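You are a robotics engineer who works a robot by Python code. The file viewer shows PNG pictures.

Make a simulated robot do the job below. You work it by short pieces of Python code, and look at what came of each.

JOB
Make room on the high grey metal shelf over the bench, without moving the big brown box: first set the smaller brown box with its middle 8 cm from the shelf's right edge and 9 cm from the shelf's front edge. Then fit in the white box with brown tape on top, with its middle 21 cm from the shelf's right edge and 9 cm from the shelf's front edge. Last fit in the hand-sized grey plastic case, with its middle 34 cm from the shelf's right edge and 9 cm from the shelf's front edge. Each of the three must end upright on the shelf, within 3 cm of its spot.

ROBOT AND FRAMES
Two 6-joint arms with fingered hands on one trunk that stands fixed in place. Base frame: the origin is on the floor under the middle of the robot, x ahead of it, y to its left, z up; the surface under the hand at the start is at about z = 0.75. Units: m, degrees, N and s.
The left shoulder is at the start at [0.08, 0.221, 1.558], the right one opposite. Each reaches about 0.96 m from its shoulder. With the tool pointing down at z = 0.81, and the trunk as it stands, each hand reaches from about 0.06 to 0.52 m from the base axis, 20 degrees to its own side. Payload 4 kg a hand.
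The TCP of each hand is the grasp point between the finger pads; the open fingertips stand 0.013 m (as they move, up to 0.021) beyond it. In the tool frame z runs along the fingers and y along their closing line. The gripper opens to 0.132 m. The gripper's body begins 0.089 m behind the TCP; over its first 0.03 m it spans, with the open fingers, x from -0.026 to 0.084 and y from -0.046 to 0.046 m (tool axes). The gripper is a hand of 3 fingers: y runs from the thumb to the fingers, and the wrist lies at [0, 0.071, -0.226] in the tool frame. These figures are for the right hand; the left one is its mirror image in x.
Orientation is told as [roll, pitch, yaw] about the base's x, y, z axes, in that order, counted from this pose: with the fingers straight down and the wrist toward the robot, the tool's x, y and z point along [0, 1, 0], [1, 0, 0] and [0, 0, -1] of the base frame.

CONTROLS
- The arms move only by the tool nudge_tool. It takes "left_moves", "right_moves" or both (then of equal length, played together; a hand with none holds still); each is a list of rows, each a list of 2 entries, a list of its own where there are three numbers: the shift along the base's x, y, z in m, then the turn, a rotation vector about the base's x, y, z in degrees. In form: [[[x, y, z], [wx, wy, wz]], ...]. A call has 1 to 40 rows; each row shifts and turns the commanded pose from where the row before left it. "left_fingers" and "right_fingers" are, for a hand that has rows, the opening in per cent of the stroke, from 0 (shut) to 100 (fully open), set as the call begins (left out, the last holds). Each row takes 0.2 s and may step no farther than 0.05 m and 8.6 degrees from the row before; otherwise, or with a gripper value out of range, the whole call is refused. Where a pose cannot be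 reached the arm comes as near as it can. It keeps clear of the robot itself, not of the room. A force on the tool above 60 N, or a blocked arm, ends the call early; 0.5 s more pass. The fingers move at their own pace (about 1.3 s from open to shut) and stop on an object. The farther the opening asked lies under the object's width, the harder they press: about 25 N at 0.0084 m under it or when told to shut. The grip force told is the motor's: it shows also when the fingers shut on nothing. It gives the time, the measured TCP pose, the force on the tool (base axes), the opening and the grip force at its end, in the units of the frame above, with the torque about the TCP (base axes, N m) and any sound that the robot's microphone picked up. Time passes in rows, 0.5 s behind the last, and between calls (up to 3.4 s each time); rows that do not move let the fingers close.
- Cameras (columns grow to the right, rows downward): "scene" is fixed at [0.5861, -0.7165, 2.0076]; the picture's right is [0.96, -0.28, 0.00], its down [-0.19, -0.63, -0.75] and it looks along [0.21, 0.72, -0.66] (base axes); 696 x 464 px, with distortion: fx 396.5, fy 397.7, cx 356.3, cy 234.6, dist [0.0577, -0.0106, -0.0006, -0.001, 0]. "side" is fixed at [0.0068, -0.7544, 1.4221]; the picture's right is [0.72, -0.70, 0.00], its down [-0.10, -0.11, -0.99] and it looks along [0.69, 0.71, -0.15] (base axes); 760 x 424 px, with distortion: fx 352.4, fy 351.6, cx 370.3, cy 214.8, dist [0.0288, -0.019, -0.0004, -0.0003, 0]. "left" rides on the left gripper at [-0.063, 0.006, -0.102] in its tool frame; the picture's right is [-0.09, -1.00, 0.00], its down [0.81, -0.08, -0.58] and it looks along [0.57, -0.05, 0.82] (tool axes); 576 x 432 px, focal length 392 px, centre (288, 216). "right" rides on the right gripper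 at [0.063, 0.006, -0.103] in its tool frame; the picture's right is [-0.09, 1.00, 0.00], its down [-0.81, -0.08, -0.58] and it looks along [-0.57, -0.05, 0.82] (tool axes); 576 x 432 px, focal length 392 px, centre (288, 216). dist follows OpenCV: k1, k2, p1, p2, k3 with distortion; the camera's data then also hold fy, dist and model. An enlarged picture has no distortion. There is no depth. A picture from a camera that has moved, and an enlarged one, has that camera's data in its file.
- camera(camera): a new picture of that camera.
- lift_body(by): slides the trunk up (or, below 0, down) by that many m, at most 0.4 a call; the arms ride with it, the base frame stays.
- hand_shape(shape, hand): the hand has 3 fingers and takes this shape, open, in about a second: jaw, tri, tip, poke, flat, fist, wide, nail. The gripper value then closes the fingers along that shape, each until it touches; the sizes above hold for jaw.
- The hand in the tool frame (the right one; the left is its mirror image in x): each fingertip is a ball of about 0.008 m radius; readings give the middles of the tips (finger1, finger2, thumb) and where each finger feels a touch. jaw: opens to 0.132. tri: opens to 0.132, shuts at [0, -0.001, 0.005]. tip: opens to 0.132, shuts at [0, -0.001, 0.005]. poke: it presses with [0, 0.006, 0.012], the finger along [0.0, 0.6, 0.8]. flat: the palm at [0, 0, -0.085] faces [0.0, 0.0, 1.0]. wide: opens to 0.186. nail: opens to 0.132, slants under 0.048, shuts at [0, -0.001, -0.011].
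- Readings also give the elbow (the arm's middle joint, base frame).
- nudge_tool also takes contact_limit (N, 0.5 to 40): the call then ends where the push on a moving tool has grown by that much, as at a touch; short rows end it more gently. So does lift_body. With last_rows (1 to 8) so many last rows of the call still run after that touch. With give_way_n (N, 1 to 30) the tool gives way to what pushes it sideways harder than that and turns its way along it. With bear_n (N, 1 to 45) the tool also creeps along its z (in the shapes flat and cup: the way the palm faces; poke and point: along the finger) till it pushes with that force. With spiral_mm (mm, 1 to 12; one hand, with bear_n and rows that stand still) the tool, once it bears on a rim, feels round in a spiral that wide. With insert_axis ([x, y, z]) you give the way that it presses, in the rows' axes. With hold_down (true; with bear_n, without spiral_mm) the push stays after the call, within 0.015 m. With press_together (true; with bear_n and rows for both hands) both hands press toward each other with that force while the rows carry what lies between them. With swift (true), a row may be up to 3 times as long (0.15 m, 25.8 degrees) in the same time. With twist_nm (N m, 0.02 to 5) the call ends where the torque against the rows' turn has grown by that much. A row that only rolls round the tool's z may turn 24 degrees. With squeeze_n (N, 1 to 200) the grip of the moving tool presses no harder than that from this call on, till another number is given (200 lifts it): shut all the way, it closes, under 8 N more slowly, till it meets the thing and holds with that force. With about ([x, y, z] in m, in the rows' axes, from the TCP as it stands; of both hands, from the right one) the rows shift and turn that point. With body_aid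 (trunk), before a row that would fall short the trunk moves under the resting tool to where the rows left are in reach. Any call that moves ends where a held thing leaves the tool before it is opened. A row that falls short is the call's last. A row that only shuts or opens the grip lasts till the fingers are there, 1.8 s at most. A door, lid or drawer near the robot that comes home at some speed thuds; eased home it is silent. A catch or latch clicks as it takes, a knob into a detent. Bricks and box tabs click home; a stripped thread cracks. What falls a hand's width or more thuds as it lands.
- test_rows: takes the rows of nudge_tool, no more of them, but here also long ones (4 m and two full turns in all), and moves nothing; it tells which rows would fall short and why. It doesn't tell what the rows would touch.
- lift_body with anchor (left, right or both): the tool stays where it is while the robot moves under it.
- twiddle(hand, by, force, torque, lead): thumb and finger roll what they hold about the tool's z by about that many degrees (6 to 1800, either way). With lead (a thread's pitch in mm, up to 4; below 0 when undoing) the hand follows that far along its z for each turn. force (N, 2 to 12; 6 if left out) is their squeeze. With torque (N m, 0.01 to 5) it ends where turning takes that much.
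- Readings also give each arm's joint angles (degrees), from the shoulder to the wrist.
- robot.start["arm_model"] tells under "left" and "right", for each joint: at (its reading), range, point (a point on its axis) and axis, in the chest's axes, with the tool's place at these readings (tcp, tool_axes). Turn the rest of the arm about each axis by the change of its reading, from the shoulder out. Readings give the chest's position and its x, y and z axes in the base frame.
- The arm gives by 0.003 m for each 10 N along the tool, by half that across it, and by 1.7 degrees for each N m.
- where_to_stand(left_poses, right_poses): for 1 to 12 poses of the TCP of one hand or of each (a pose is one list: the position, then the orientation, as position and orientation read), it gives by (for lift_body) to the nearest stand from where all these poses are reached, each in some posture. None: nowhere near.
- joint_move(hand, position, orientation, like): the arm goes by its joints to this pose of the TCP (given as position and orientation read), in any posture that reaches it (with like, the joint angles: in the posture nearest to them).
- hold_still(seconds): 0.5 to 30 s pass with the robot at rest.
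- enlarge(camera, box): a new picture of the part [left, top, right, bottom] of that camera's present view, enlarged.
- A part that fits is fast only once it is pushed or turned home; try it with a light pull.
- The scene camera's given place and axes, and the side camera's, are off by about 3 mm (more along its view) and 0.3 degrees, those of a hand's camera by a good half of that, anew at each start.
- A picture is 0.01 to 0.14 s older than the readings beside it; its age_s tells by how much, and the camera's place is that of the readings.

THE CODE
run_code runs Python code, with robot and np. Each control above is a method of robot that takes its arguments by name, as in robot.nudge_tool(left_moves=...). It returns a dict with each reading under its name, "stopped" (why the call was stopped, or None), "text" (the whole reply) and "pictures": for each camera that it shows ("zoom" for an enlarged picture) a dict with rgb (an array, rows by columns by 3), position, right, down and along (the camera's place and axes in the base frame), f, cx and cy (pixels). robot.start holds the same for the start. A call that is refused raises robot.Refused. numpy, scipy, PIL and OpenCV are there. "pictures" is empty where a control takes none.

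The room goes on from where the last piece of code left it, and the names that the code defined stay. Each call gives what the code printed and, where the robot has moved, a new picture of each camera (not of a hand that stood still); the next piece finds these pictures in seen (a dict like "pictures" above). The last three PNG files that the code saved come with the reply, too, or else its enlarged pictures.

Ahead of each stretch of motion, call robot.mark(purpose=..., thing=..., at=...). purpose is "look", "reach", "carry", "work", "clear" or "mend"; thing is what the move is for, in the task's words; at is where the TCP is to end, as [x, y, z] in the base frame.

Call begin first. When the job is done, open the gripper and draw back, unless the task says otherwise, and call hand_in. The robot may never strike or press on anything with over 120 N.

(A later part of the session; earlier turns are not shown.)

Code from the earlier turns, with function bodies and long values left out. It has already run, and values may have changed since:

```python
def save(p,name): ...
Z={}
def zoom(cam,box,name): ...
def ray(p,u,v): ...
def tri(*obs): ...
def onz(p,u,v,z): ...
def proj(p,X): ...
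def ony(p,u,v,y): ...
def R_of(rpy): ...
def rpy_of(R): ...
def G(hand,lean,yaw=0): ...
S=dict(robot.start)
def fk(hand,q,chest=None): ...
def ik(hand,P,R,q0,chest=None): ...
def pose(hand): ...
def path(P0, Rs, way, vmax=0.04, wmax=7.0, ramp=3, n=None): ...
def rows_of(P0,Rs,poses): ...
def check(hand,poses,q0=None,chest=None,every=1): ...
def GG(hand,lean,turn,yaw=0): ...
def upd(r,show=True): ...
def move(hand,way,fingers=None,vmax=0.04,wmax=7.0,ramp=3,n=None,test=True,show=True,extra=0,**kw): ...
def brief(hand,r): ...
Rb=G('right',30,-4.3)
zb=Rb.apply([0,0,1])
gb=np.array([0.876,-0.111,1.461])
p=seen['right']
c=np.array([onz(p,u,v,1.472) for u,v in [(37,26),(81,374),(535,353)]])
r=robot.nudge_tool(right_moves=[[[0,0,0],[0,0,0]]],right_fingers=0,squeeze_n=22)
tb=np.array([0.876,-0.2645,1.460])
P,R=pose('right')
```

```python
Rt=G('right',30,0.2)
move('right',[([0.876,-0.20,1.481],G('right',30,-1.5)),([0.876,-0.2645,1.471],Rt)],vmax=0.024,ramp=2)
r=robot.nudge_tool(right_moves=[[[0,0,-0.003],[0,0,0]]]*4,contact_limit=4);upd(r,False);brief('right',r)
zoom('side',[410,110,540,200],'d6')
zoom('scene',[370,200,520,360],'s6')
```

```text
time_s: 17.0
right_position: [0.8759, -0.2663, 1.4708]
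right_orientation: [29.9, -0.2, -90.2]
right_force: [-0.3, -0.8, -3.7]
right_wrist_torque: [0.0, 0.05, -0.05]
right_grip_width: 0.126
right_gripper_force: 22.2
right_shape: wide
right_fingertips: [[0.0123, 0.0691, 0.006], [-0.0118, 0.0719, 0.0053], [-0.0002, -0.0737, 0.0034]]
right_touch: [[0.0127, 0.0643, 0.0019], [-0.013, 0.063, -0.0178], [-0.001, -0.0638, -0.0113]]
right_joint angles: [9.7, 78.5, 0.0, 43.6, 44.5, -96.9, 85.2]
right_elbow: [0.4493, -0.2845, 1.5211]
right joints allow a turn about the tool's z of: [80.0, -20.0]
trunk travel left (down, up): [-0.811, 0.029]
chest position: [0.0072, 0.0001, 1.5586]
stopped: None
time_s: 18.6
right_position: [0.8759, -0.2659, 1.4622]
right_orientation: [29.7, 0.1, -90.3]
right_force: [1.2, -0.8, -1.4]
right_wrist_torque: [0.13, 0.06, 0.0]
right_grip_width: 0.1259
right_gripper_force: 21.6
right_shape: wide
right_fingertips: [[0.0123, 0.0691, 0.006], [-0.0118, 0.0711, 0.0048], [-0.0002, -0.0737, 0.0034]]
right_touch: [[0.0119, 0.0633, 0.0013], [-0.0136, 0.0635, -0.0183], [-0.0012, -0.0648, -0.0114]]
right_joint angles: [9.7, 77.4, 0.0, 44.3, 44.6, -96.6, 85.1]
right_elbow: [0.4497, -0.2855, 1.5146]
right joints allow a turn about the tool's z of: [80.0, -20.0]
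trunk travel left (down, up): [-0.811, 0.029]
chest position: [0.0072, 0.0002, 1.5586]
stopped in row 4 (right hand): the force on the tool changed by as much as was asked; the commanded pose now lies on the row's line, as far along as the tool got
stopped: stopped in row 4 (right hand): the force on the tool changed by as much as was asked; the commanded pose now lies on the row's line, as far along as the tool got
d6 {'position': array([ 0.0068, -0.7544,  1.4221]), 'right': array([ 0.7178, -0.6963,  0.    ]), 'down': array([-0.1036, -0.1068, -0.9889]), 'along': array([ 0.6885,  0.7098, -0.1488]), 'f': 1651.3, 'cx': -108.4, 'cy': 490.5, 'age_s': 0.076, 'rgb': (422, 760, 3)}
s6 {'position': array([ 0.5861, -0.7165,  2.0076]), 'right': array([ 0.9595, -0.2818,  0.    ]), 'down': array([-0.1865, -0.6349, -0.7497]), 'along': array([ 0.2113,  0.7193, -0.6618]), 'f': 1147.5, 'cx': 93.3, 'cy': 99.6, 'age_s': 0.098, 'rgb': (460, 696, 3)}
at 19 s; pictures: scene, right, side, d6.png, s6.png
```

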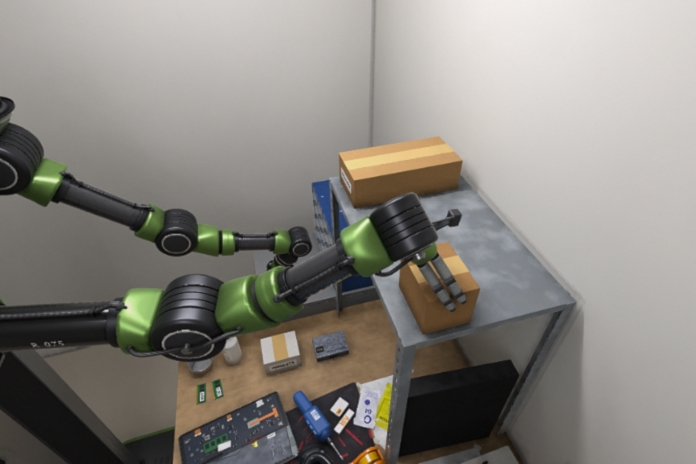

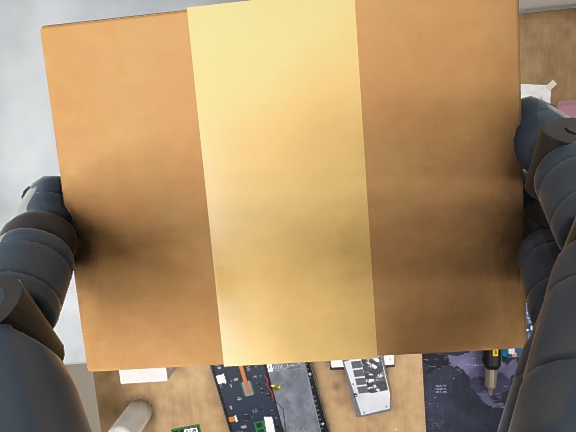

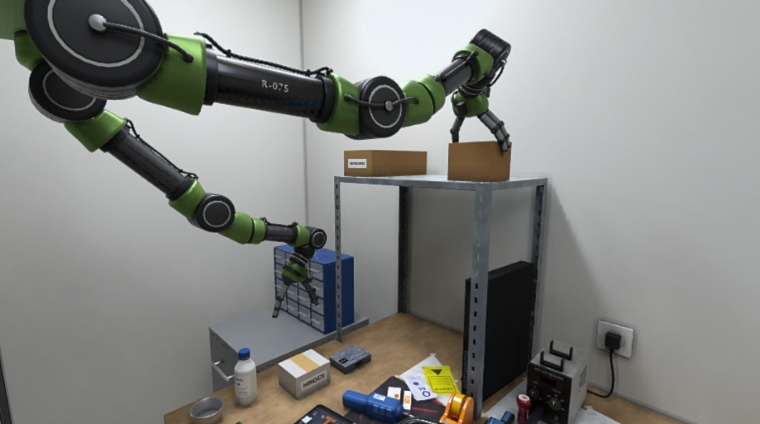

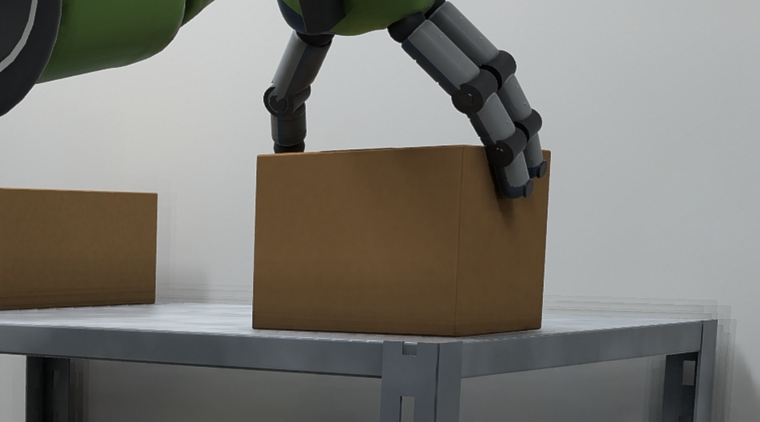

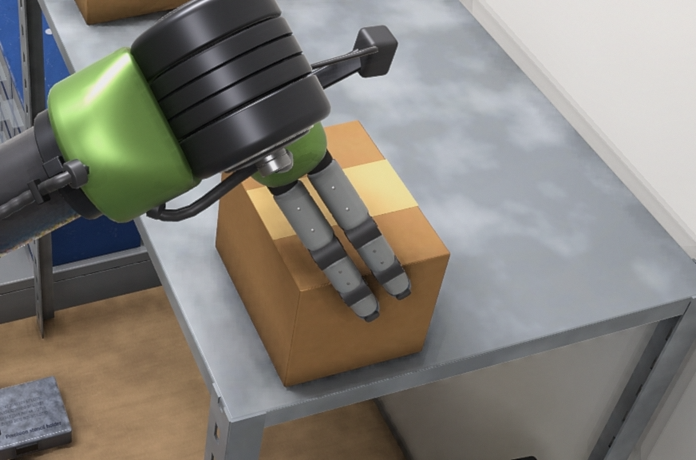

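```python
print('brown bot FR',tri(('s6',286,386),('d6',455,335)),'BR',tri(('s6',420,351),('d6',541,328)),'FL',tri(('s6',216,248),('d6',252,328)))
print('shelf corner',tri(('s6',229,421),('d6',438,343)))
for a,b,c in [((66,146),(251,177),(222,403)),((282,94),(385,119),(199,251)),((313,245),(460,167),(329,235)),((86,303),(324,236),(350,388))]:
    print('white',tri(('w3',*a),('d1',*b)),onz('r3',*c,0.8235))
for a,b in [((391,142),(184,203)),((586,95),(427,88)),((625,214),(578,176)),((422,266),(333,303))]:
    print('case',tri(('w3',*a),('c1',*b)))
print('case by hand cam',onz('r3',225,164,0.781),onz('r3',327,151,0.781))
print('bench z',tri(('w3',107,370),('d1',327,325)),tri(('w3',324,315),('d1',461,255)),tri(('w3',428,293),('c1',335,377)))
P,R=pose('right')
Rw=G('right',36,0)
gw=np.array([0.551,0.097,0.805])
wayd=[(P+[-0.02,0,0.04],R),(np.array([0.775,-0.235,1.505]),G('right',40)),(np.array([0.705,-0.16,1.37]),G('right',44)),(np.array([0.62,-0.04,1.11]),G('right',38)),(np.array([0.556,0.075,0.92]),Rw),(gw+[0,0,0.065],Rw)]
ps=path(P,R,wayd,0.04,7,3)
q=check('right',ps,every=2)
print(robot.test_rows(right_moves=rows_of(P,R,ps))['text'])
wayu=[(gw+[0,-0.003,0.05],Rw),(np.array([0.60,0.02,1.02]),Rw),(np.array([0.675,-0.07,1.28]),Rw),(np.array([0.705,-0.10,1.44]),Rw),(np.array([0.78,-0.114,1.47]),Rw),(np.array([0.876,-0.122,1.455]),Rw)]
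q=check('right',[(gw,Rw)],q)
check('right',path(gw,Rw,wayu,0.035,7,3),q,every=2)
```

```text
brown bot FR (array([ 0.8296, -0.3333,  1.3736]), [0.0003, 0.0003]) BR (array([ 0.9265, -0.3345,  1.3742]), [0.0013, 0.0013]) FL (array([ 0.8286, -0.2084,  1.3726]), [0.0, 0.0])
shelf corner (array([ 0.785 , -0.3468,  1.372 ]), [0.0007, 0.0007])
white (array([0.4926, 0.1409, 0.824 ]), [0.0002, 0.0002]) [0.4919 0.1476 0.8235]
white (array([0.6117, 0.1418, 0.8228]), [0.0001, 0.0001]) [0.6103 0.1471 0.8235]
white (array([0.6109, 0.0428, 0.8244]), [0.0008, 0.0008]) [0.6101 0.0483 0.8235]
white (array([0.4922, 0.0423, 0.8235]), [0.0001, 0.0001]) [0.4918 0.0492 0.8235]
case (array([0.6664, 0.1212, 0.7827]), [0.0002, 0.0002])
case (array([0.7805, 0.1207, 0.7826]), [0.0001, 0.0001])
case (array([0.7816, 0.0407, 0.78  ]), [0.0002, 0.0002])
case (array([0.6669, 0.0405, 0.7805]), [0.0002, 0.0002])
case by hand cam [0.6666 0.1271 0.781 ] [0.6664 0.0462 0.781 ]
bench z (array([0.4929, 0.043 , 0.7554]), [0.0004, 0.0004]) (array([0.6106, 0.0438, 0.7528]), [0.0004, 0.0004]) (array([0.6682, 0.0409, 0.7526]), [0.0003, 0.0003])
0 [ 0.873 -0.266  1.474] [ 10.  79.  41.  45. -96.  85.] err 0.0000 elbow [ 0.45 -0.28  1.53] wrist [ 0.76 -0.34  1.67]
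2 [ 0.846 -0.265  1.503] [  10.   77.   53.   46. -102.   91.] err 0.0000 elbow [ 0.45 -0.29  1.51] wrist [ 0.73 -0.34  1.7 ]
4 [ 0.773 -0.234  1.505] [   9.   60.   89.   48. -108.   99.] err 0.0000 elbow [ 0.42 -0.27  1.4 ] wrist [ 0.63 -0.3   1.68]
6 [ 0.736 -0.2    1.459] [   6.   49.  103.   46. -106.  100.] err 0.0000 elbow [ 0.39 -0.25  1.34] wrist [ 0.58 -0.27  1.62]
8 [ 0.709 -0.165  1.381] [   2.   36.  111.   42. -100.   97.] err 0.0000 elbow [ 0.33 -0.23  1.28] wrist [ 0.55 -0.24  1.54]
10 [ 0.684 -0.134  1.315] [ -2.  26. 114.  39. -94.  96.] err 0.0000 elbow [ 0.28 -0.21  1.24] wrist [ 0.53 -0.2   1.48]
12 [ 0.662 -0.104  1.247] [ -6.  18. 114.  36. -88.  94.] err 0.0000 elbow [ 0.23 -0.2   1.21] wrist [ 0.51 -0.17  1.42]
14 [ 0.642 -0.074  1.179] [-10.  12. 111.  34. -80.  93.] err 0.0000 elbow [ 0.19 -0.2   1.2 ] wrist [ 0.5  -0.14  1.35]
16 [ 0.621 -0.041  1.112] [-15.   7. 106.  32. -70.  92.] err 0.0000 elbow [ 0.16 -0.2   1.19] wrist [ 0.48 -0.11  1.29]
18 [ 0.597 -0.004  1.049] [-21.   4.  99.  30. -60.  92.] err 0.0000 elbow [ 0.14 -0.2   1.19] wrist [ 0.46 -0.07  1.23]
20 [0.573 0.036 0.987] [-28.   3.  90.  29. -49.  94.] err 0.0000 elbow [ 0.13 -0.19  1.19] wrist [ 0.44 -0.03  1.17]
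22 [0.556 0.074 0.923] [-33.   6.  76.  30. -36.  93.] err 0.0000 elbow [ 0.14 -0.18  1.19] wrist [0.42 0.   1.1 ]
24 [0.552 0.093 0.879] [-36.   9.  64.  34. -28.  89.] err 0.0000 elbow [ 0.16 -0.16  1.2 ] wrist [0.42 0.02 1.06]
25 [0.551 0.097 0.87 ] [-36.  10.  61.  36. -26.  87.] err 0.0000 elbow [ 0.17 -0.16  1.2 ] wrist [0.42 0.03 1.05]
every row is in reach
right fingertips at the last pose, as now bent (base frame): [[0.564, 0.028, 0.872], [0.544, 0.026, 0.858], [0.552, 0.171, 0.866]]
0 [0.551 0.097 0.805] [-36.  20.  34.  75. -15.  45.] err 0.0000 elbow [ 0.21 -0.12  1.22] wrist [0.42 0.03 0.99]
0 [0.551 0.097 0.814] [-36.  18.  40.  65. -16.  56.] err 0.0000 elbow [ 0.2  -0.13  1.21] wrist [0.42 0.03 1.  ]
2 [0.551 0.094 0.857] [-36.  11.  58.  40. -24.  82.] err 0.0000 elbow [ 0.17 -0.16  1.2 ] wrist [0.42 0.02 1.04]
4 [0.563 0.073 0.919] [-33.   7.  75.  31. -36.  92.] err 0.0000 elbow [ 0.15 -0.18  1.19] wrist [0.43 0.   1.1 ]
6 [0.586 0.04  0.979] [-27.   6.  86.  30. -48.  92.] err 0.0000 elbow [ 0.15 -0.19  1.19] wrist [ 0.45 -0.03  1.16]
8 [0.606 0.012 1.04 ] [-22.   7.  95.  30. -59.  93.] err 0.0000 elbow [ 0.16 -0.19  1.19] wrist [ 0.47 -0.06  1.22]
10 [ 0.625 -0.013  1.103] [-18.  10. 102.  30. -69.  95.] err 0.0000 elbow [ 0.18 -0.19  1.2 ] wrist [ 0.49 -0.08  1.29]
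12 [ 0.645 -0.036  1.166] [-15.  15. 106.  31. -79.  97.] err 0.0000 elbow [ 0.21 -0.19  1.21] wrist [ 0.51 -0.11  1.35]
14 [ 0.663 -0.056  1.23 ] [-12.  21. 109.  33. -87. 100.] err 0.0000 elbow [ 0.25 -0.19  1.22] wrist [ 0.53 -0.13  1.41]
16 [ 0.678 -0.073  1.295] [ -9.  29. 109.  34. -95. 103.] err 0.0000 elbow [ 0.29 -0.19  1.25] wrist [ 0.55 -0.14  1.48]
18 [ 0.688 -0.086  1.371] [  -8.   38.  109.   36. -103.  107.] err 0.0000 elbow [ 0.34 -0.19  1.29] wrist [ 0.56 -0.16  1.55]
20 [ 0.702 -0.098  1.434] [  -6.   47.  106.   39. -108.  110.] err 0.0000 elbow [ 0.38 -0.19  1.33] wrist [ 0.57 -0.17  1.62]
22 [ 0.755 -0.111  1.466] [  -4.   55.   93.   39. -106.  107.] err 0.0000 elbow [ 0.41 -0.2   1.38] wrist [ 0.62 -0.18  1.65]
24 [ 0.824 -0.119  1.468] [ -3.  63.  74.  39. -98.  99.] err 0.0000 elbow [ 0.43 -0.2   1.42] wrist [ 0.69 -0.19  1.65]
26 [ 0.867 -0.122  1.458] [ -2.  69.  60.  39. -91.  93.] err 0.0000 elbow [ 0.44 -0.2   1.46] wrist [ 0.73 -0.19  1.64]
27 [ 0.876 -0.122  1.455] [ -2.  70.  57.  39. -89.  92.] err 0.0000 elbow [ 0.45 -0.21  1.46] wrist [ 0.74 -0.19  1.64]
at 19 s; pictures: scene, side
```

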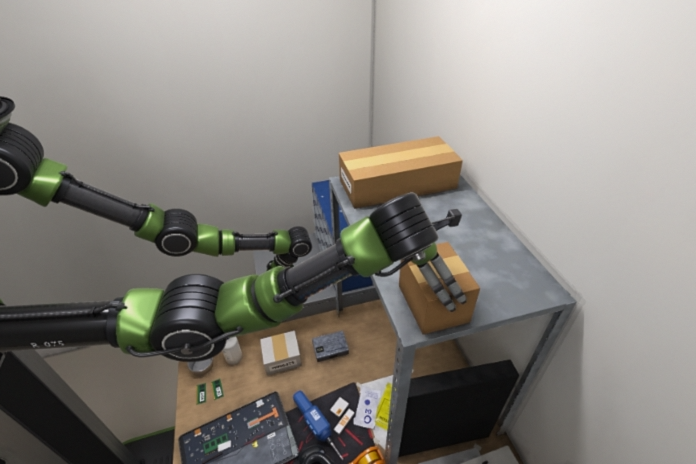

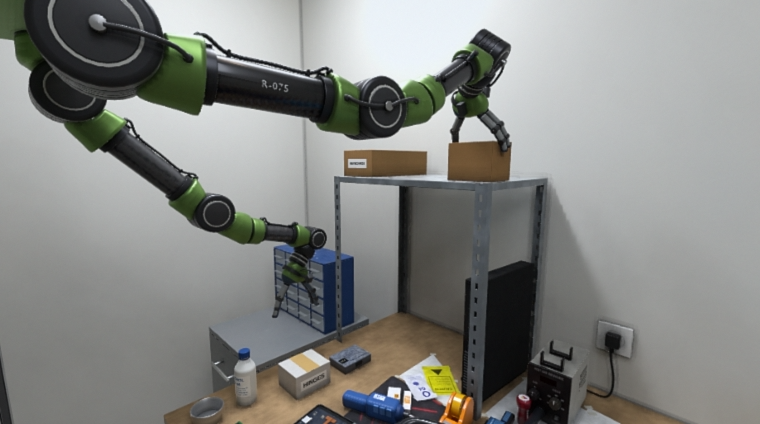

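```python
robot.mark(purpose='clear',thing='smaller brown box',at=(P+[-0.02,0,0.04]).tolist())
r=robot.nudge_tool(right_moves=[[[0,0,0],[0,0,0]]],right_fingers=82);upd(r,False);brief('right',r)
assert S['right_grip_width']>0.145
P,R=pose('right')
Rw=G('right',35,0)
gw=np.array([0.550,0.098,0.805])
robot.mark(purpose='reach',thing='white box with brown tape',at=gw.tolist())
wayd=[(P+[-0.02,0,0.04],R),(np.array([0.775,-0.235,1.505]),G('right',40)),(np.array([0.705,-0.16,1.37]),G('right',44)),(np.array([0.62,-0.04,1.11]),G('right',38)),(np.array([0.556,0.075,0.92]),Rw),(gw+[0,0,0.065],Rw)]
move('right',wayd,vmax=0.04,ramp=3)
Z['r4']=seen['right']
zoom('scene',[380,220,520,360],'s7')
zoom('side',[230,290,400,410],'d7')
```

```text
time_s: 20.1
right_position: [0.8754, -0.2658, 1.4626]
right_orientation: [30.0, 0.0, -90.2]
right_force: [0.2, 0.1, 0.3]
right_mean force: [0.4, -0.13, -0.45]
right_wrist_torque: [0.01, -0.02, 0.02]
right_grip_width: 0.1501
right_gripper_force: 0.0
right_shape: wide
right_fingertips: [[0.0127, 0.0841, -0.0001], [-0.0123, 0.0845, -0.0005], [-0.0001, -0.0863, -0.0021]]
right_joint angles: [9.6, 77.3, 0.0, 44.5, 44.4, -96.6, 85.0]
right_elbow: [0.4458, -0.2811, 1.5116]
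right joints allow a turn about the tool's z of: [80.0, -20.0]
trunk travel left (down, up): [-0.811, 0.029]
chest position: [0.0065, -0.0013, 1.5575]
stopped: None
time_s: 26.6
right_position: [0.5516, 0.0969, 0.8686]
right_orientation: [35.0, -0.1, -89.6]
right_force: [0.3, 0.3, -0.2]
right_wrist_torque: [-0.02, -0.01, 0.04]
right_grip_width: 0.15
right_gripper_force: 0.1
right_shape: wide
right_fingertips: [[0.0123, 0.084, -0.0008], [-0.0123, 0.0845, -0.0005], [-0.0001, -0.0863, -0.0021]]
right_joint angles: [-36.1, 10.3, 0.0, 61.6, 35.5, -27.0, 87.1]
right_elbow: [0.1631, -0.1579, 1.1961]
right joints allow a turn about the tool's z of: [20.0, -210.0]
trunk travel left (down, up): [-0.811, 0.029]
chest position: [0.0047, 0.0007, 1.5591]
stopped: None
s7 {'position': array([ 0.5861, -0.7165,  2.0076]), 'right': array([ 0.9595, -0.2818,  0.    ]), 'down': array([-0.1865, -0.6349, -0.7497]), 'along': array([ 0.2113,  0.7193, -0.6618]), 'f': 1311.9, 'cx': 40.3, 'cy': 48.0, 'age_s': 0.102, 'rgb': (460, 696, 3)}
d7 {'position': array([ 0.0068, -0.7544,  1.4221]), 'right': array([ 0.7178, -0.6963,  0.    ]), 'down': array([-0.1036, -0.1068, -0.9889]), 'along': array([ 0.6885,  0.7098, -0.1488]), 'f': 1244.5, 'cx': 573.9, 'cy': -265.1, 'age_s': 0.081, 'rgb': (422, 760, 3)}
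at 27 s; pictures: scene, right, side, s7.png, d7.png
```

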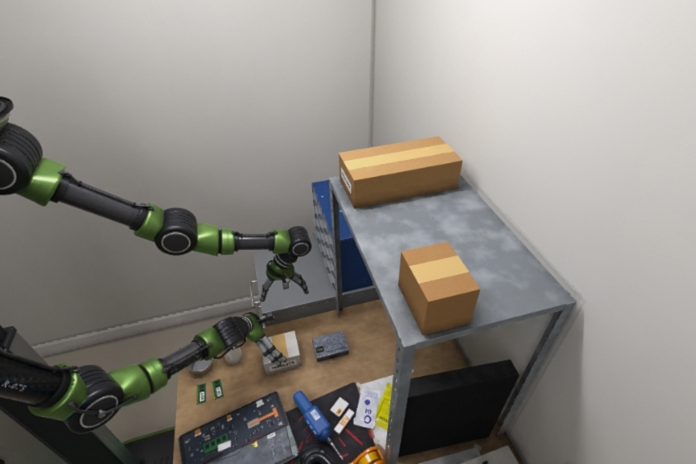

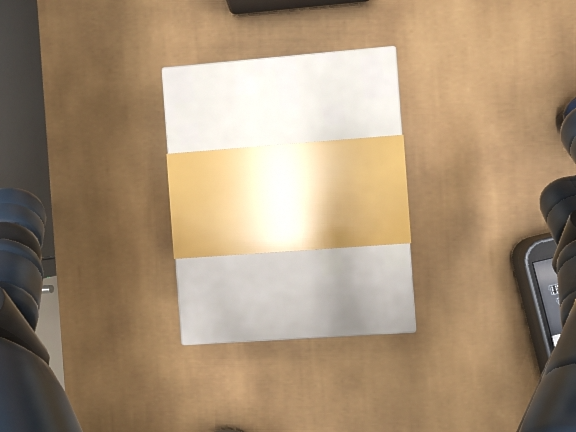

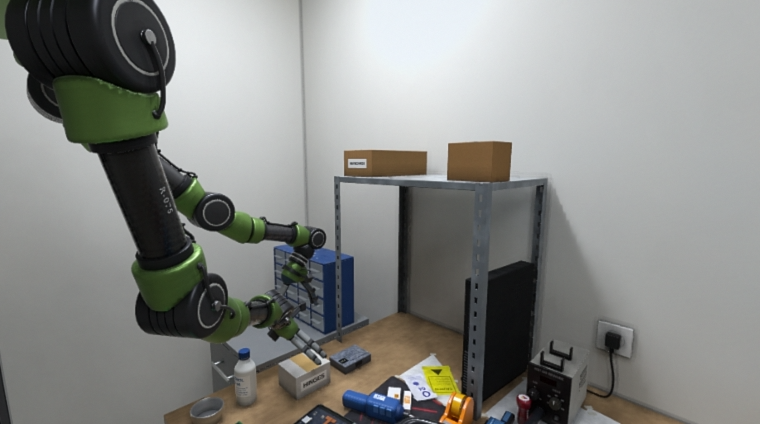

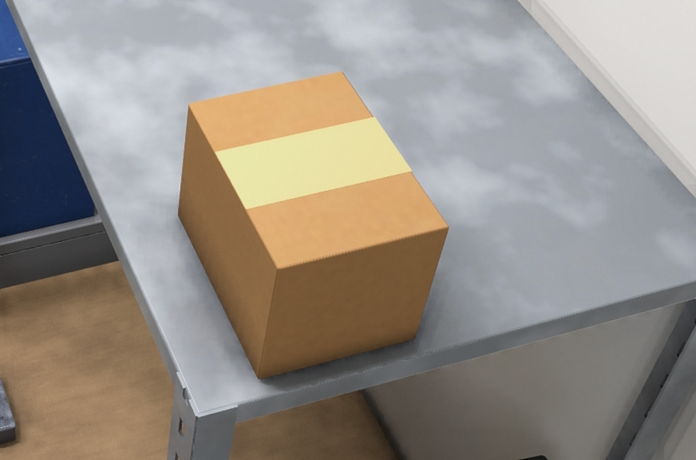

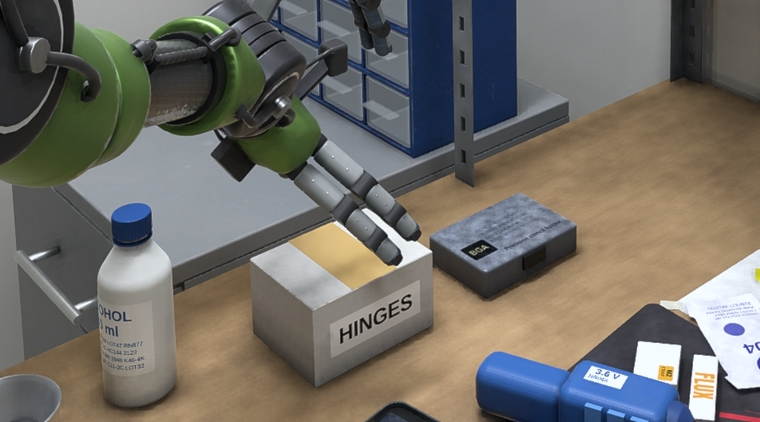

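```python
c=np.array([onz('r4',u,v,0.8235) for u,v in [(162,68),(396,46),(416,332),(181,345)]]);print(c,c.mean(0))
print('brown top',[onz('s7',u,v,1.472) for u,v in [(277,269),(449,228),(343,71),(189,106)]])
cw=c.mean(0)
assert np.linalg.norm(cw[:2]-gw[:2])<0.008
gw=np.array([cw[0]-0.002,cw[1],0.806])
move('right',[(gw,Rw)],fingers=68,vmax=0.014,ramp=2)
r=robot.nudge_tool(right_moves=[[[0,0,0],[0,0,0]]],right_fingers=0,squeeze_n=22);upd(r,False);brief('right',r)
zoom('side',[230,290,400,410],'d7')
```

```text
[[ 1.1121 -0.0148  0.8235]
 [ 1.1079 -0.4557  0.8235]
 [ 0.5615 -0.4618  0.8235]
 [ 0.5655  0.0097  0.8235]] [ 0.83675 -0.23065  0.8235 ]
brown top [array([ 0.826 , -0.3349,  1.472 ]), array([ 0.9256, -0.3352,  1.472 ]), array([ 0.9269, -0.2061,  1.472 ]), array([ 0.8264, -0.2084,  1.472 ])]
Traceback (most recent call last):
  File "code19", line 5, in <module>
    assert np.linalg.norm(cw[:2]-gw[:2])<0.008
           ^^^^^^^^^^^^^^^^^^^^^^^^^^^^^^^^^^^
AssertionError
at 27 s; pictures: none, as the robot has not moved
```

```python
Z['r4']=seen['right']
c=np.array([onz('r4',u,v,0.8235) for u,v in [(162,68),(396,46),(416,332),(181,345)]]);print(c,c.mean(0))
cw=c.mean(0)
assert np.linalg.norm(cw[:2]-gw[:2])<0.008
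gw=np.array([cw[0]-0.002,cw[1],0.806])
move('right',[(gw,Rw)],fingers=68,vmax=0.014,ramp=2)
r=robot.nudge_tool(right_moves=[[[0,0,0],[0,0,0]]],right_fingers=0,squeeze_n=22);upd(r,False);brief('right',r)
zoom('side',[230,290,400,410],'d7')
```

```text
[[0.6093 0.1488 0.8235]
 [0.6096 0.0502 0.8235]
 [0.4913 0.0503 0.8235]
 [0.4912 0.149  0.8235]] [0.55035  0.099575 0.8235  ]
time_s: 28.6
right_position: [0.5456, 0.101, 0.8054]
right_orientation: [35.1, -0.4, -90.1]
right_force: [0.8, -0.1, 0.2]
right_wrist_torque: [0.0, 0.02, -0.02]
right_grip_width: 0.1275
right_gripper_force: 0.0
right_shape: wide
right_fingertips: [[0.0122, 0.0713, 0.006], [-0.012, 0.0708, 0.0058], [-0.0001, -0.072, 0.0055]]
right_joint angles: [-36.9, 18.6, 0.0, 37.4, 66.4, -15.5, 54.8]
right_elbow: [0.205, -0.1288, 1.2157]
right joints allow a turn about the tool's z of: [0.0, -70.0]
trunk travel left (down, up): [-0.811, 0.029]
chest position: [0.0048, 0.0009, 1.5591]
stopped: None
time_s: 30.9
right_position: [0.5458, 0.1014, 0.8052]
right_orientation: [35.1, -0.4, -90.2]
right_force: [-0.3, 0.4, 0.9]
right_mean force: [0.22, 0.18, 0.03]
right_wrist_torque: [-0.05, -0.01, -0.07]
right_grip_width: 0.0929
right_gripper_force: 22.2
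right_shape: wide
right_fingertips: [[0.0124, 0.0551, 0.0047], [-0.0122, 0.0551, 0.0046], [-0.0001, -0.0553, 0.0037]]
right_touch: [[0.0122, 0.0494, 0.0051], [-0.0123, 0.0496, 0.0043], [-0.0004, -0.0491, 0.004]]
right_joint angles: [-37.0, 18.7, 0.0, 37.2, 66.2, -15.4, 55.0]
right_elbow: [0.2063, -0.1275, 1.2151]
right joints allow a turn about the tool's z of: [0.0, -70.0]
trunk travel left (down, up): [-0.811, 0.029]
chest position: [0.0049, 0.0011, 1.5591]
stopped: None
d7 {'position': array([ 0.0068, -0.7544,  1.4221]), 'right': array([ 0.7178, -0.6963,  0.    ]), 'down': array([-0.1036, -0.1068, -0.9889]), 'along': array([ 0.6885,  0.7098, -0.1488]), 'f': 1244.5, 'cx': 573.9, 'cy': -265.1, 'age_s': 0.122, 'rgb': (422, 760, 3)}
at 31 s; pictures: scene, right, side, d7.png
```

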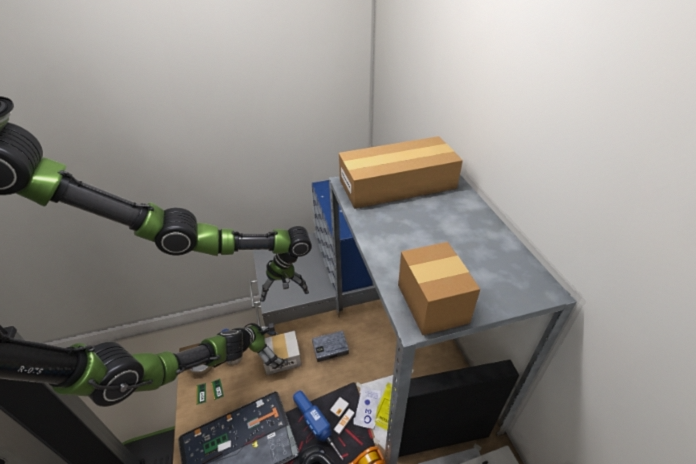

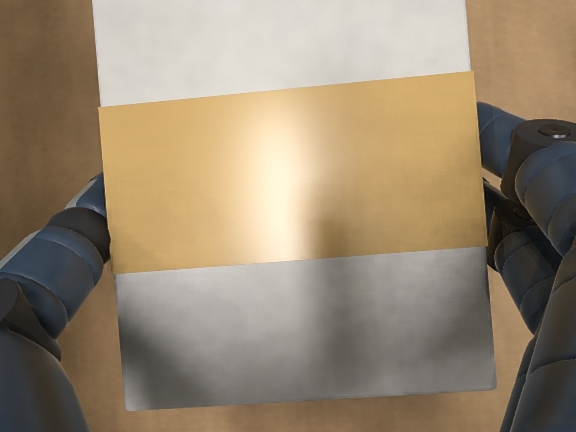

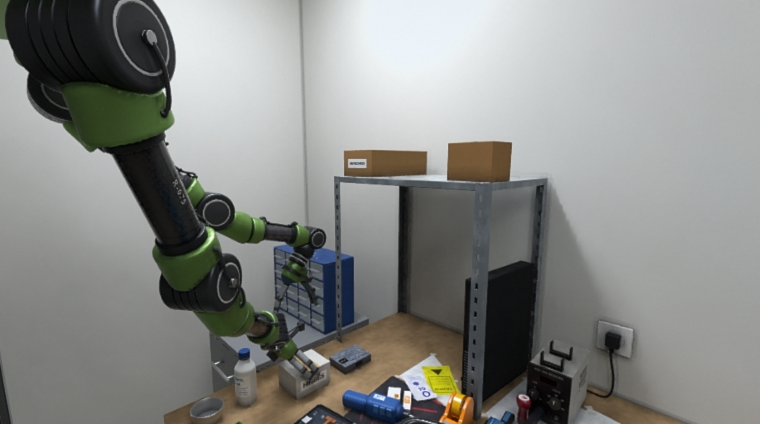

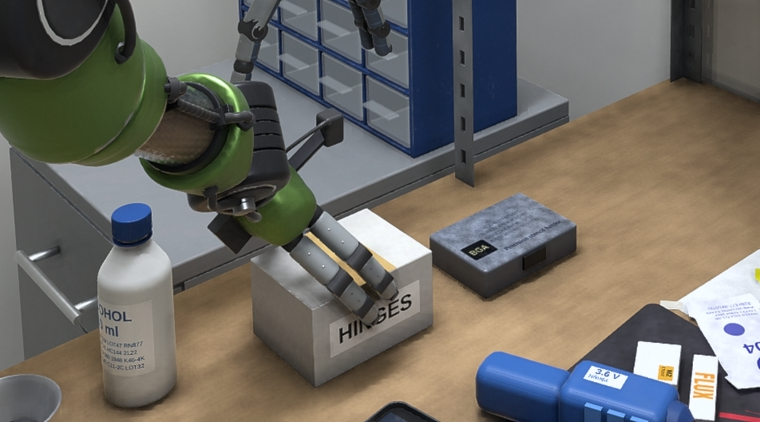

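```python
tw=np.array([0.8725,-0.1235,1.425])
robot.mark(purpose='carry',thing='white box with brown tape',at=tw.tolist())
P,R=pose('right')
move('right',[(P+[0.002,-0.003,0.045],Rw)],vmax=0.013,ramp=2)
zoom('side',[230,290,400,410],'d7')
```

```text
time_s: 33.2
right_position: [0.549, 0.097, 0.8512]
right_orientation: [34.8, 0.0, -90.1]
right_force: [0.5, 0.8, -5.2]
right_wrist_torque: [-0.02, 0.02, 0.0]
right_grip_width: 0.0929
right_gripper_force: 21.6
right_shape: wide
right_fingertips: [[0.0124, 0.0551, 0.0047], [-0.0122, 0.0551, 0.0046], [-0.0001, -0.0553, 0.0037]]
right_touch: [[0.012, 0.0506, 0.0049], [-0.0121, 0.0505, 0.0053], [-0.0008, -0.0487, 0.0041]]
right_joint angles: [-36.3, 11.5, 0.0, 57.0, 39.4, -23.8, 83.3]
right_elbow: [0.169, -0.155, 1.2008]
right joints allow a turn about the tool's z of: [20.0, -130.0]
trunk travel left (down, up): [-0.811, 0.029]
chest position: [0.0052, 0.0012, 1.5589]
stopped: None
d7 {'position': array([ 0.0068, -0.7544,  1.4221]), 'right': array([ 0.7178, -0.6963,  0.    ]), 'down': array([-0.1036, -0.1068, -0.9889]), 'along': array([ 0.6885,  0.7098, -0.1488]), 'f': 1244.5, 'cx': 573.9, 'cy': -265.1, 'age_s': 0.115, 'rgb': (422, 760, 3)}
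at 33 s; pictures: scene, right, side, d7.png
```

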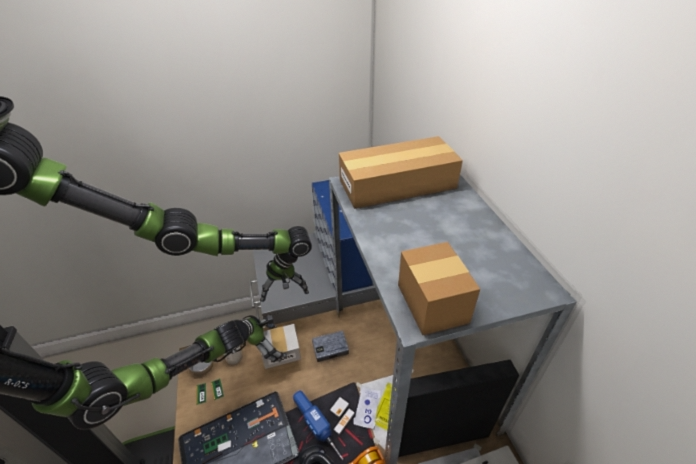

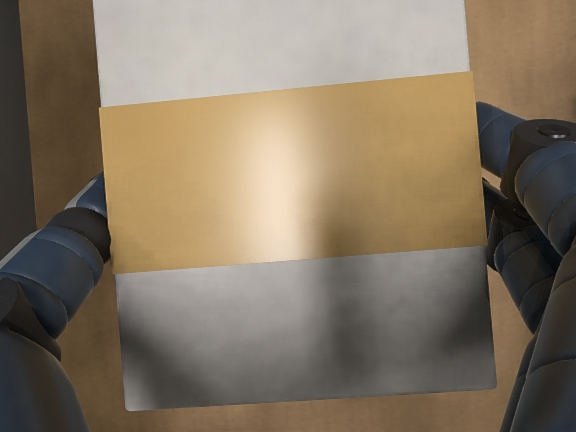

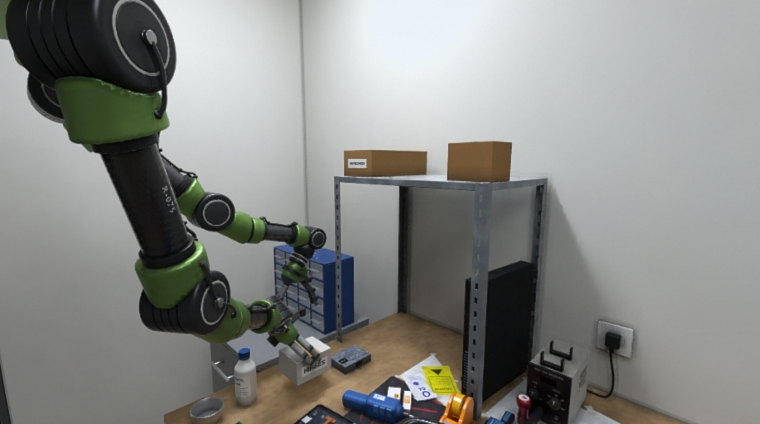

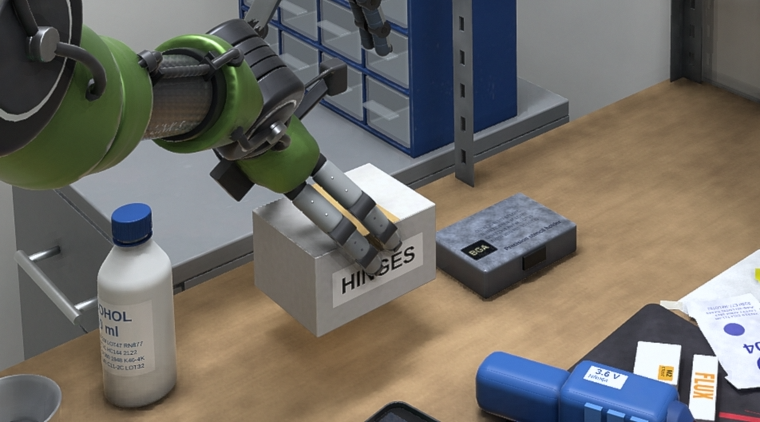

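```python
wayu=[(np.array([0.595,0.025,1.0]),Rw),(np.array([0.672,-0.055,1.27]),Rw),(np.array([0.698,-0.08,1.435]),Rw),(np.array([0.765,-0.10,1.468]),Rw),(np.array([0.84,-0.115,1.462]),Rw),(np.array([0.8725,-0.121,1.445]),Rw)]
P,R=pose('right')
ps=path(P,R,wayu,0.033,7,4)
print([(p[0].round(3).tolist()) for p in ps[-14:]])
move('right',wayu,vmax=0.033,ramp=4)
zoom('scene',[350,170,500,340],'s8')
zoom('side',[380,100,520,200],'d8')
```

```text
[[0.672, -0.055, 1.268], [0.677, -0.06, 1.301], [0.681, -0.065, 1.338], [0.684, -0.069, 1.374], [0.689, -0.073, 1.406], [0.696, -0.079, 1.431], [0.714, -0.086, 1.45], [0.747, -0.096, 1.465], [0.779, -0.103, 1.468], [0.812, -0.11, 1.466], [0.838, -0.115, 1.462], [0.856, -0.118, 1.456], [0.867, -0.12, 1.449], [0.872, -0.121, 1.445]]
time_s: 40.3
right_position: [0.8716, -0.1205, 1.4435]
right_orientation: [35.1, 0.2, -90.1]
right_force: [0.1, 0.3, -5.5]
right_wrist_torque: [-0.01, 0.0, 0.02]
right_grip_width: 0.0927
right_gripper_force: 22.4
right_shape: wide
right_fingertips: [[0.0124, 0.0551, 0.0047], [-0.0122, 0.0551, 0.0046], [-0.0001, -0.0553, 0.0037]]
right_touch: [[0.0125, 0.0502, 0.0054], [-0.0119, 0.0499, 0.0053], [-0.0001, -0.0483, 0.0033]]
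right_joint angles: [-2.5, 67.8, 0.0, 60.0, 38.7, -90.3, 93.2]
right_elbow: [0.4412, -0.2065, 1.4521]
right joints allow a turn about the tool's z of: [70.0, -60.0]
trunk travel left (down, up): [-0.811, 0.029]
chest position: [0.0078, -0.0, 1.558]
stopped: None
s8 {'position': array([ 0.5861, -0.7165,  2.0076]), 'right': array([ 0.9595, -0.2818,  0.    ]), 'down': array([-0.1865, -0.6349, -0.7497]), 'along': array([ 0.2113,  0.7193, -0.6618]), 'f': 1078.6, 'cx': 162.2, 'cy': 174.8, 'age_s': 0.052, 'rgb': (460, 696, 3)}
d8 {'position': array([ 0.0068, -0.7544,  1.4221]), 'right': array([ 0.7178, -0.6963,  0.    ]), 'down': array([-0.1036, -0.1068, -0.9889]), 'along': array([ 0.6885,  0.7098, -0.1488]), 'f': 1486.6, 'cx': 44.9, 'cy': 483.6, 'age_s': 0.096, 'rgb': (422, 760, 3)}
at 40 s; pictures: scene, right, side, s8.png, d8.png
```

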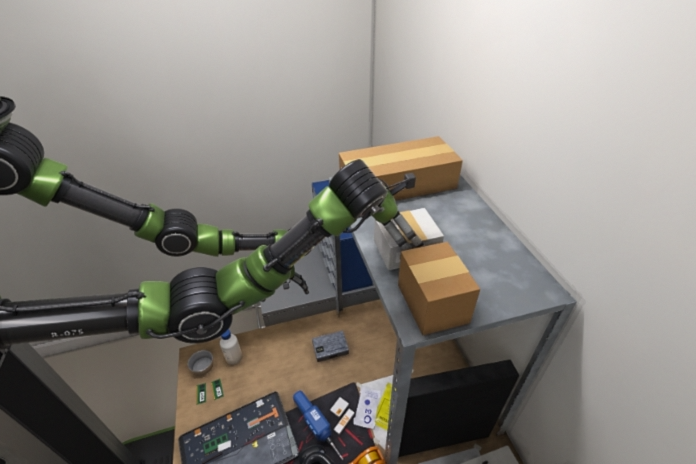

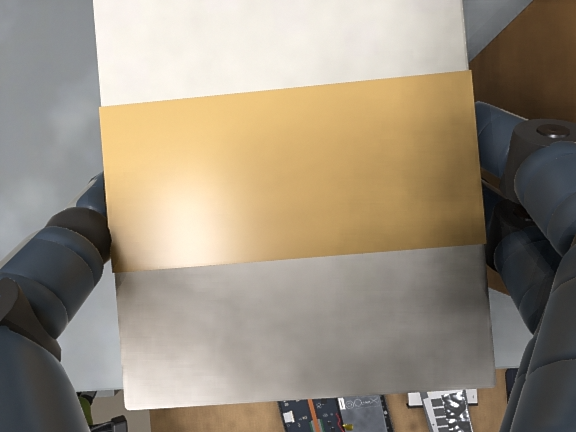

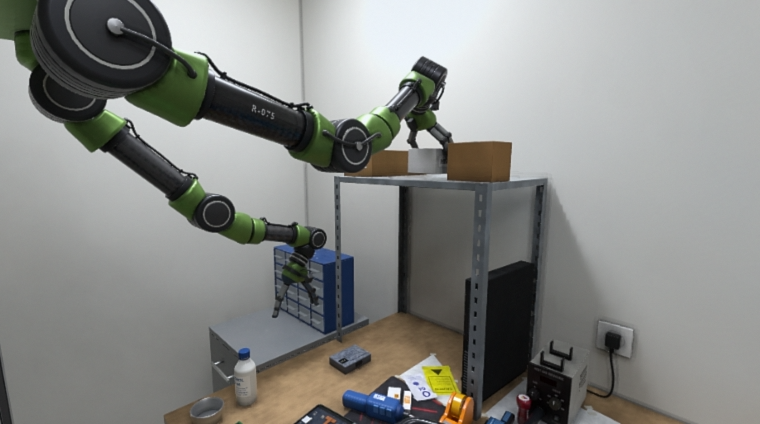

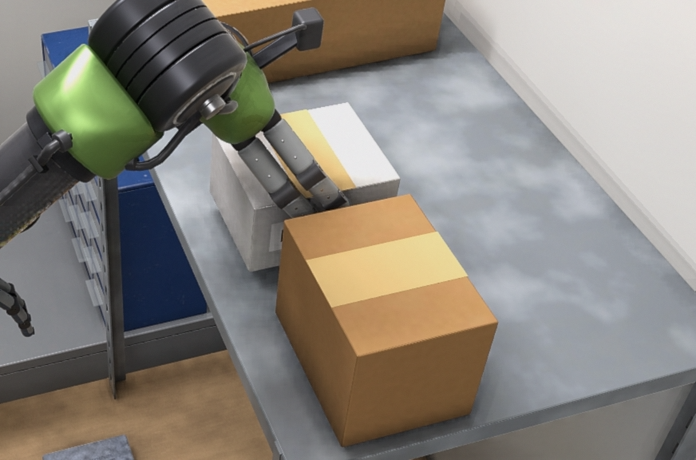

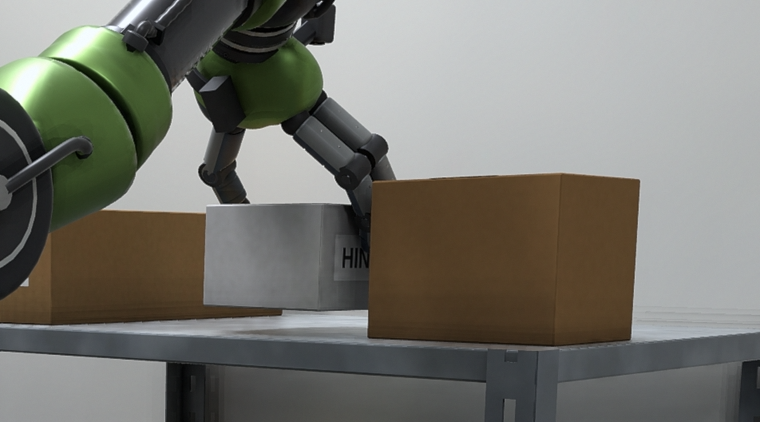

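```python
print('knuckle',tri(('s8',281,190),('d8',347,178)))
print('white bot FR',tri(('s8',250,271),('d8',317,310)))
rows=[[[0.0005,-0.001,-0.005],[0,0,0]]]*2+[[[0,0,-0.003],[0,0,0]]]*5
r=robot.nudge_tool(right_moves=rows,contact_limit=5);upd(r,False);brief('right',r)
zoom('side',[380,100,520,200],'d8')
```

```text
knuckle (array([ 0.8353, -0.1811,  1.4757]), [0.0017, 0.0017])
white bot FR (array([ 0.8175, -0.1744,  1.3898]), [0.0003, 0.0003])
time_s: 42.4
right_position: [0.8729, -0.1222, 1.427]
right_orientation: [35.1, 0.0, -90.0]
right_force: [-0.6, 0.4, -1.5]
right_wrist_torque: [-0.22, -0.03, 0.04]
right_grip_width: 0.0924
right_gripper_force: 21.8
right_shape: wide
right_fingertips: [[0.0124, 0.0551, 0.0047], [-0.0122, 0.0551, 0.0046], [-0.0001, -0.0553, 0.0037]]
right_touch: [[0.0123, 0.0509, 0.0046], [-0.0125, 0.0507, 0.0051], [-0.0002, -0.049, 0.0039]]
right_joint angles: [-2.5, 66.3, 0.0, 59.9, 38.4, -89.3, 92.1]
right_elbow: [0.438, -0.2051, 1.4416]
right joints allow a turn about the tool's z of: [70.0, -60.0]
trunk travel left (down, up): [-0.811, 0.029]
chest position: [0.0073, -0.001, 1.5578]
stopped in row 7 (right hand): the force on the tool changed by as much as was asked; the commanded pose now lies on the row's line, as far along as the tool got
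stopped: stopped in row 7 (right hand): the force on the tool changed by as much as was asked; the commanded pose now lies on the row's line, as far along as the tool got
d8 {'position': array([ 0.0068, -0.7544,  1.4221]), 'right': array([ 0.7178, -0.6963,  0.    ]), 'down': array([-0.1036, -0.1068, -0.9889]), 'along': array([ 0.6885,  0.7098, -0.1488]), 'f': 1486.6, 'cx': 44.9, 'cy': 483.6, 'age_s': 0.072, 'rgb': (422, 760, 3)}
at 42 s; pictures: scene, right, side, d8.png
```

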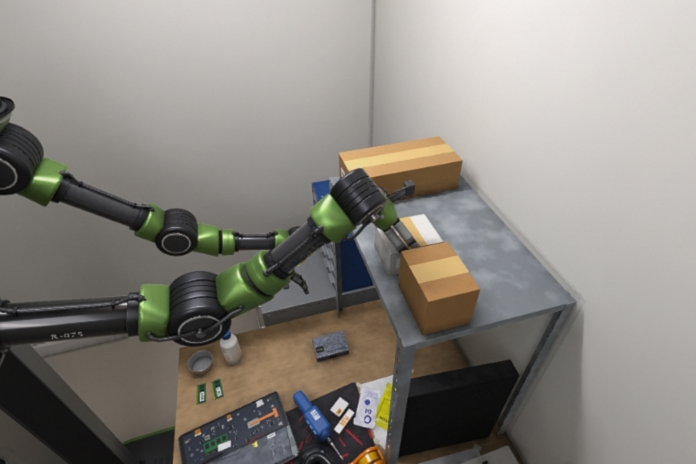

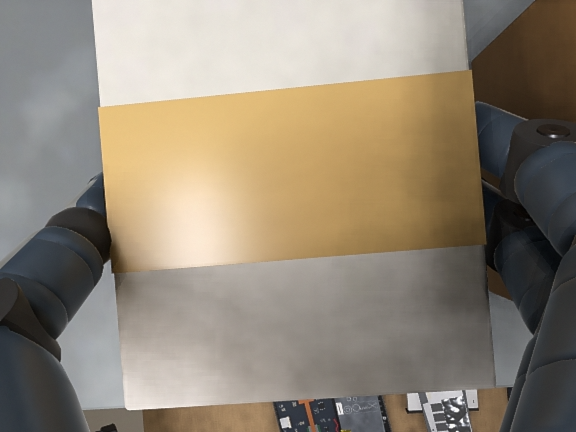

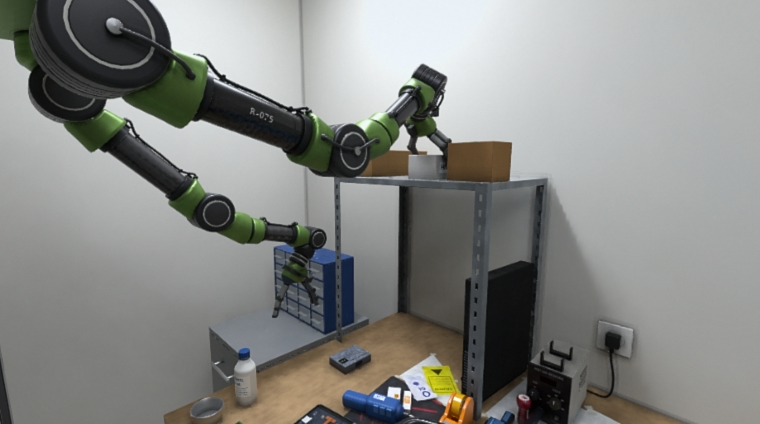

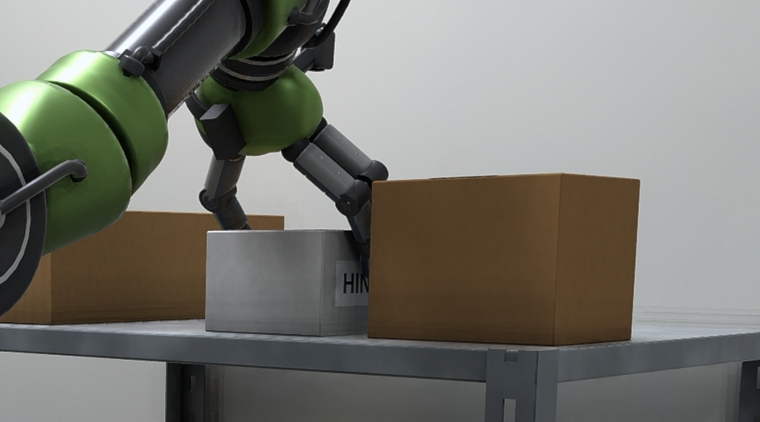

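```python
P,R=pose('right'); zw=R.apply([0,0,1])
rest=np.array([0.70,-0.19,1.47])
wayr=[(P+[-0.025,0.001,0.04],R),(np.array([0.80,-0.125,1.495]),G('right',40)),(rest,G('right',52))]
ps=path(P,R,wayr,0.03,7,3)
print([p[0].round(3).tolist() for p in ps])
t=robot.test_rows(right_moves=rows_of(P,R,ps))['text'];print(t)
assert 'every row' in t
robot.mark(purpose='clear',thing='white box with brown tape',at=rest.tolist())
r=robot.nudge_tool(right_moves=[[[0,0,0],[0,0,0]]],right_fingers=57);upd(r,False);brief('right',r)
assert 0.1<S['right_grip_width']<0.114
move('right',wayr,vmax=0.03,ramp=3)
zoom('scene',[350,170,500,340],'s9')
zoom('side',[380,120,520,200],'d9')
```

```text
[[0.87, -0.122, 1.434], [0.863, -0.121, 1.447], [0.851, -0.121, 1.464], [0.83, -0.122, 1.482], [0.804, -0.125, 1.495], [0.78, -0.13, 1.495], [0.757, -0.141, 1.493], [0.734, -0.158, 1.488], [0.717, -0.173, 1.481], [0.706, -0.184, 1.474], [0.7, -0.19, 1.47]]
every row is in reach
right fingertips at the last pose, as now bent (base frame): [[0.712, -0.245, 1.475], [0.698, -0.245, 1.456], [0.704, -0.135, 1.467]]
time_s: 43.5
right_position: [0.8727, -0.1224, 1.4271]
right_orientation: [35.3, 0.3, -90.0]
right_force: [0.3, 0.3, -1.3]
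right_mean force: [0.15, 0.19, -0.4]
right_wrist_torque: [0.06, -0.05, 0.01]
right_grip_width: 0.1066
right_gripper_force: 0.1
right_shape: wide
right_fingertips: [[0.0126, 0.0612, 0.0052], [-0.0126, 0.0609, 0.007], [-0.0002, -0.0618, 0.0038]]
right_joint angles: [-2.4, 66.2, 0.0, 60.0, 38.8, -89.1, 92.2]
right_elbow: [0.437, -0.2063, 1.4415]
right joints allow a turn about the tool's z of: [70.0, -60.0]
trunk travel left (down, up): [-0.811, 0.029]
chest position: [0.007, -0.001, 1.5579]
stopped: None
time_s: 46.3
right_position: [0.6993, -0.1905, 1.4688]
right_orientation: [51.7, 0.0, -90.0]
right_force: [-0.3, -0.3, -0.7]
right_wrist_torque: [0.01, -0.03, -0.01]
right_grip_width: 0.1068
right_gripper_force: 0.0
right_shape: wide
right_fingertips: [[0.0126, 0.0612, 0.0052], [-0.0126, 0.0609, 0.007], [-0.0002, -0.0618, 0.0038]]
right_joint angles: [5.2, 42.1, 0.0, 116.7, 45.7, -104.1, 99.7]
right_elbow: [0.3559, -0.2458, 1.3056]
right joints allow a turn about the tool's z of: [80.0, -10.0]
trunk travel left (down, up): [-0.811, 0.029]
chest position: [0.0058, 0.0001, 1.5575]
stopped: None
s9 {'position': array([ 0.5861, -0.7165,  2.0076]), 'right': array([ 0.9595, -0.2818,  0.    ]), 'down': array([-0.1865, -0.6349, -0.7497]), 'along': array([ 0.2113,  0.7193, -0.6618]), 'f': 1078.6, 'cx': 162.2, 'cy': 174.8, 'age_s': 0.077, 'rgb': (460, 696, 3)}
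d9 {'position': array([ 0.0068, -0.7544,  1.4221]), 'right': array([ 0.7178, -0.6963,  0.    ]), 'down': array([-0.1036, -0.1068, -0.9889]), 'along': array([ 0.6885,  0.7098, -0.1488]), 'f': 1855.2, 'cx': -38.2, 'cy': 499.0, 'age_s': 0.122, 'rgb': (422, 760, 3)}
at 46 s; pictures: scene, right, side, s9.png, d9.png
```

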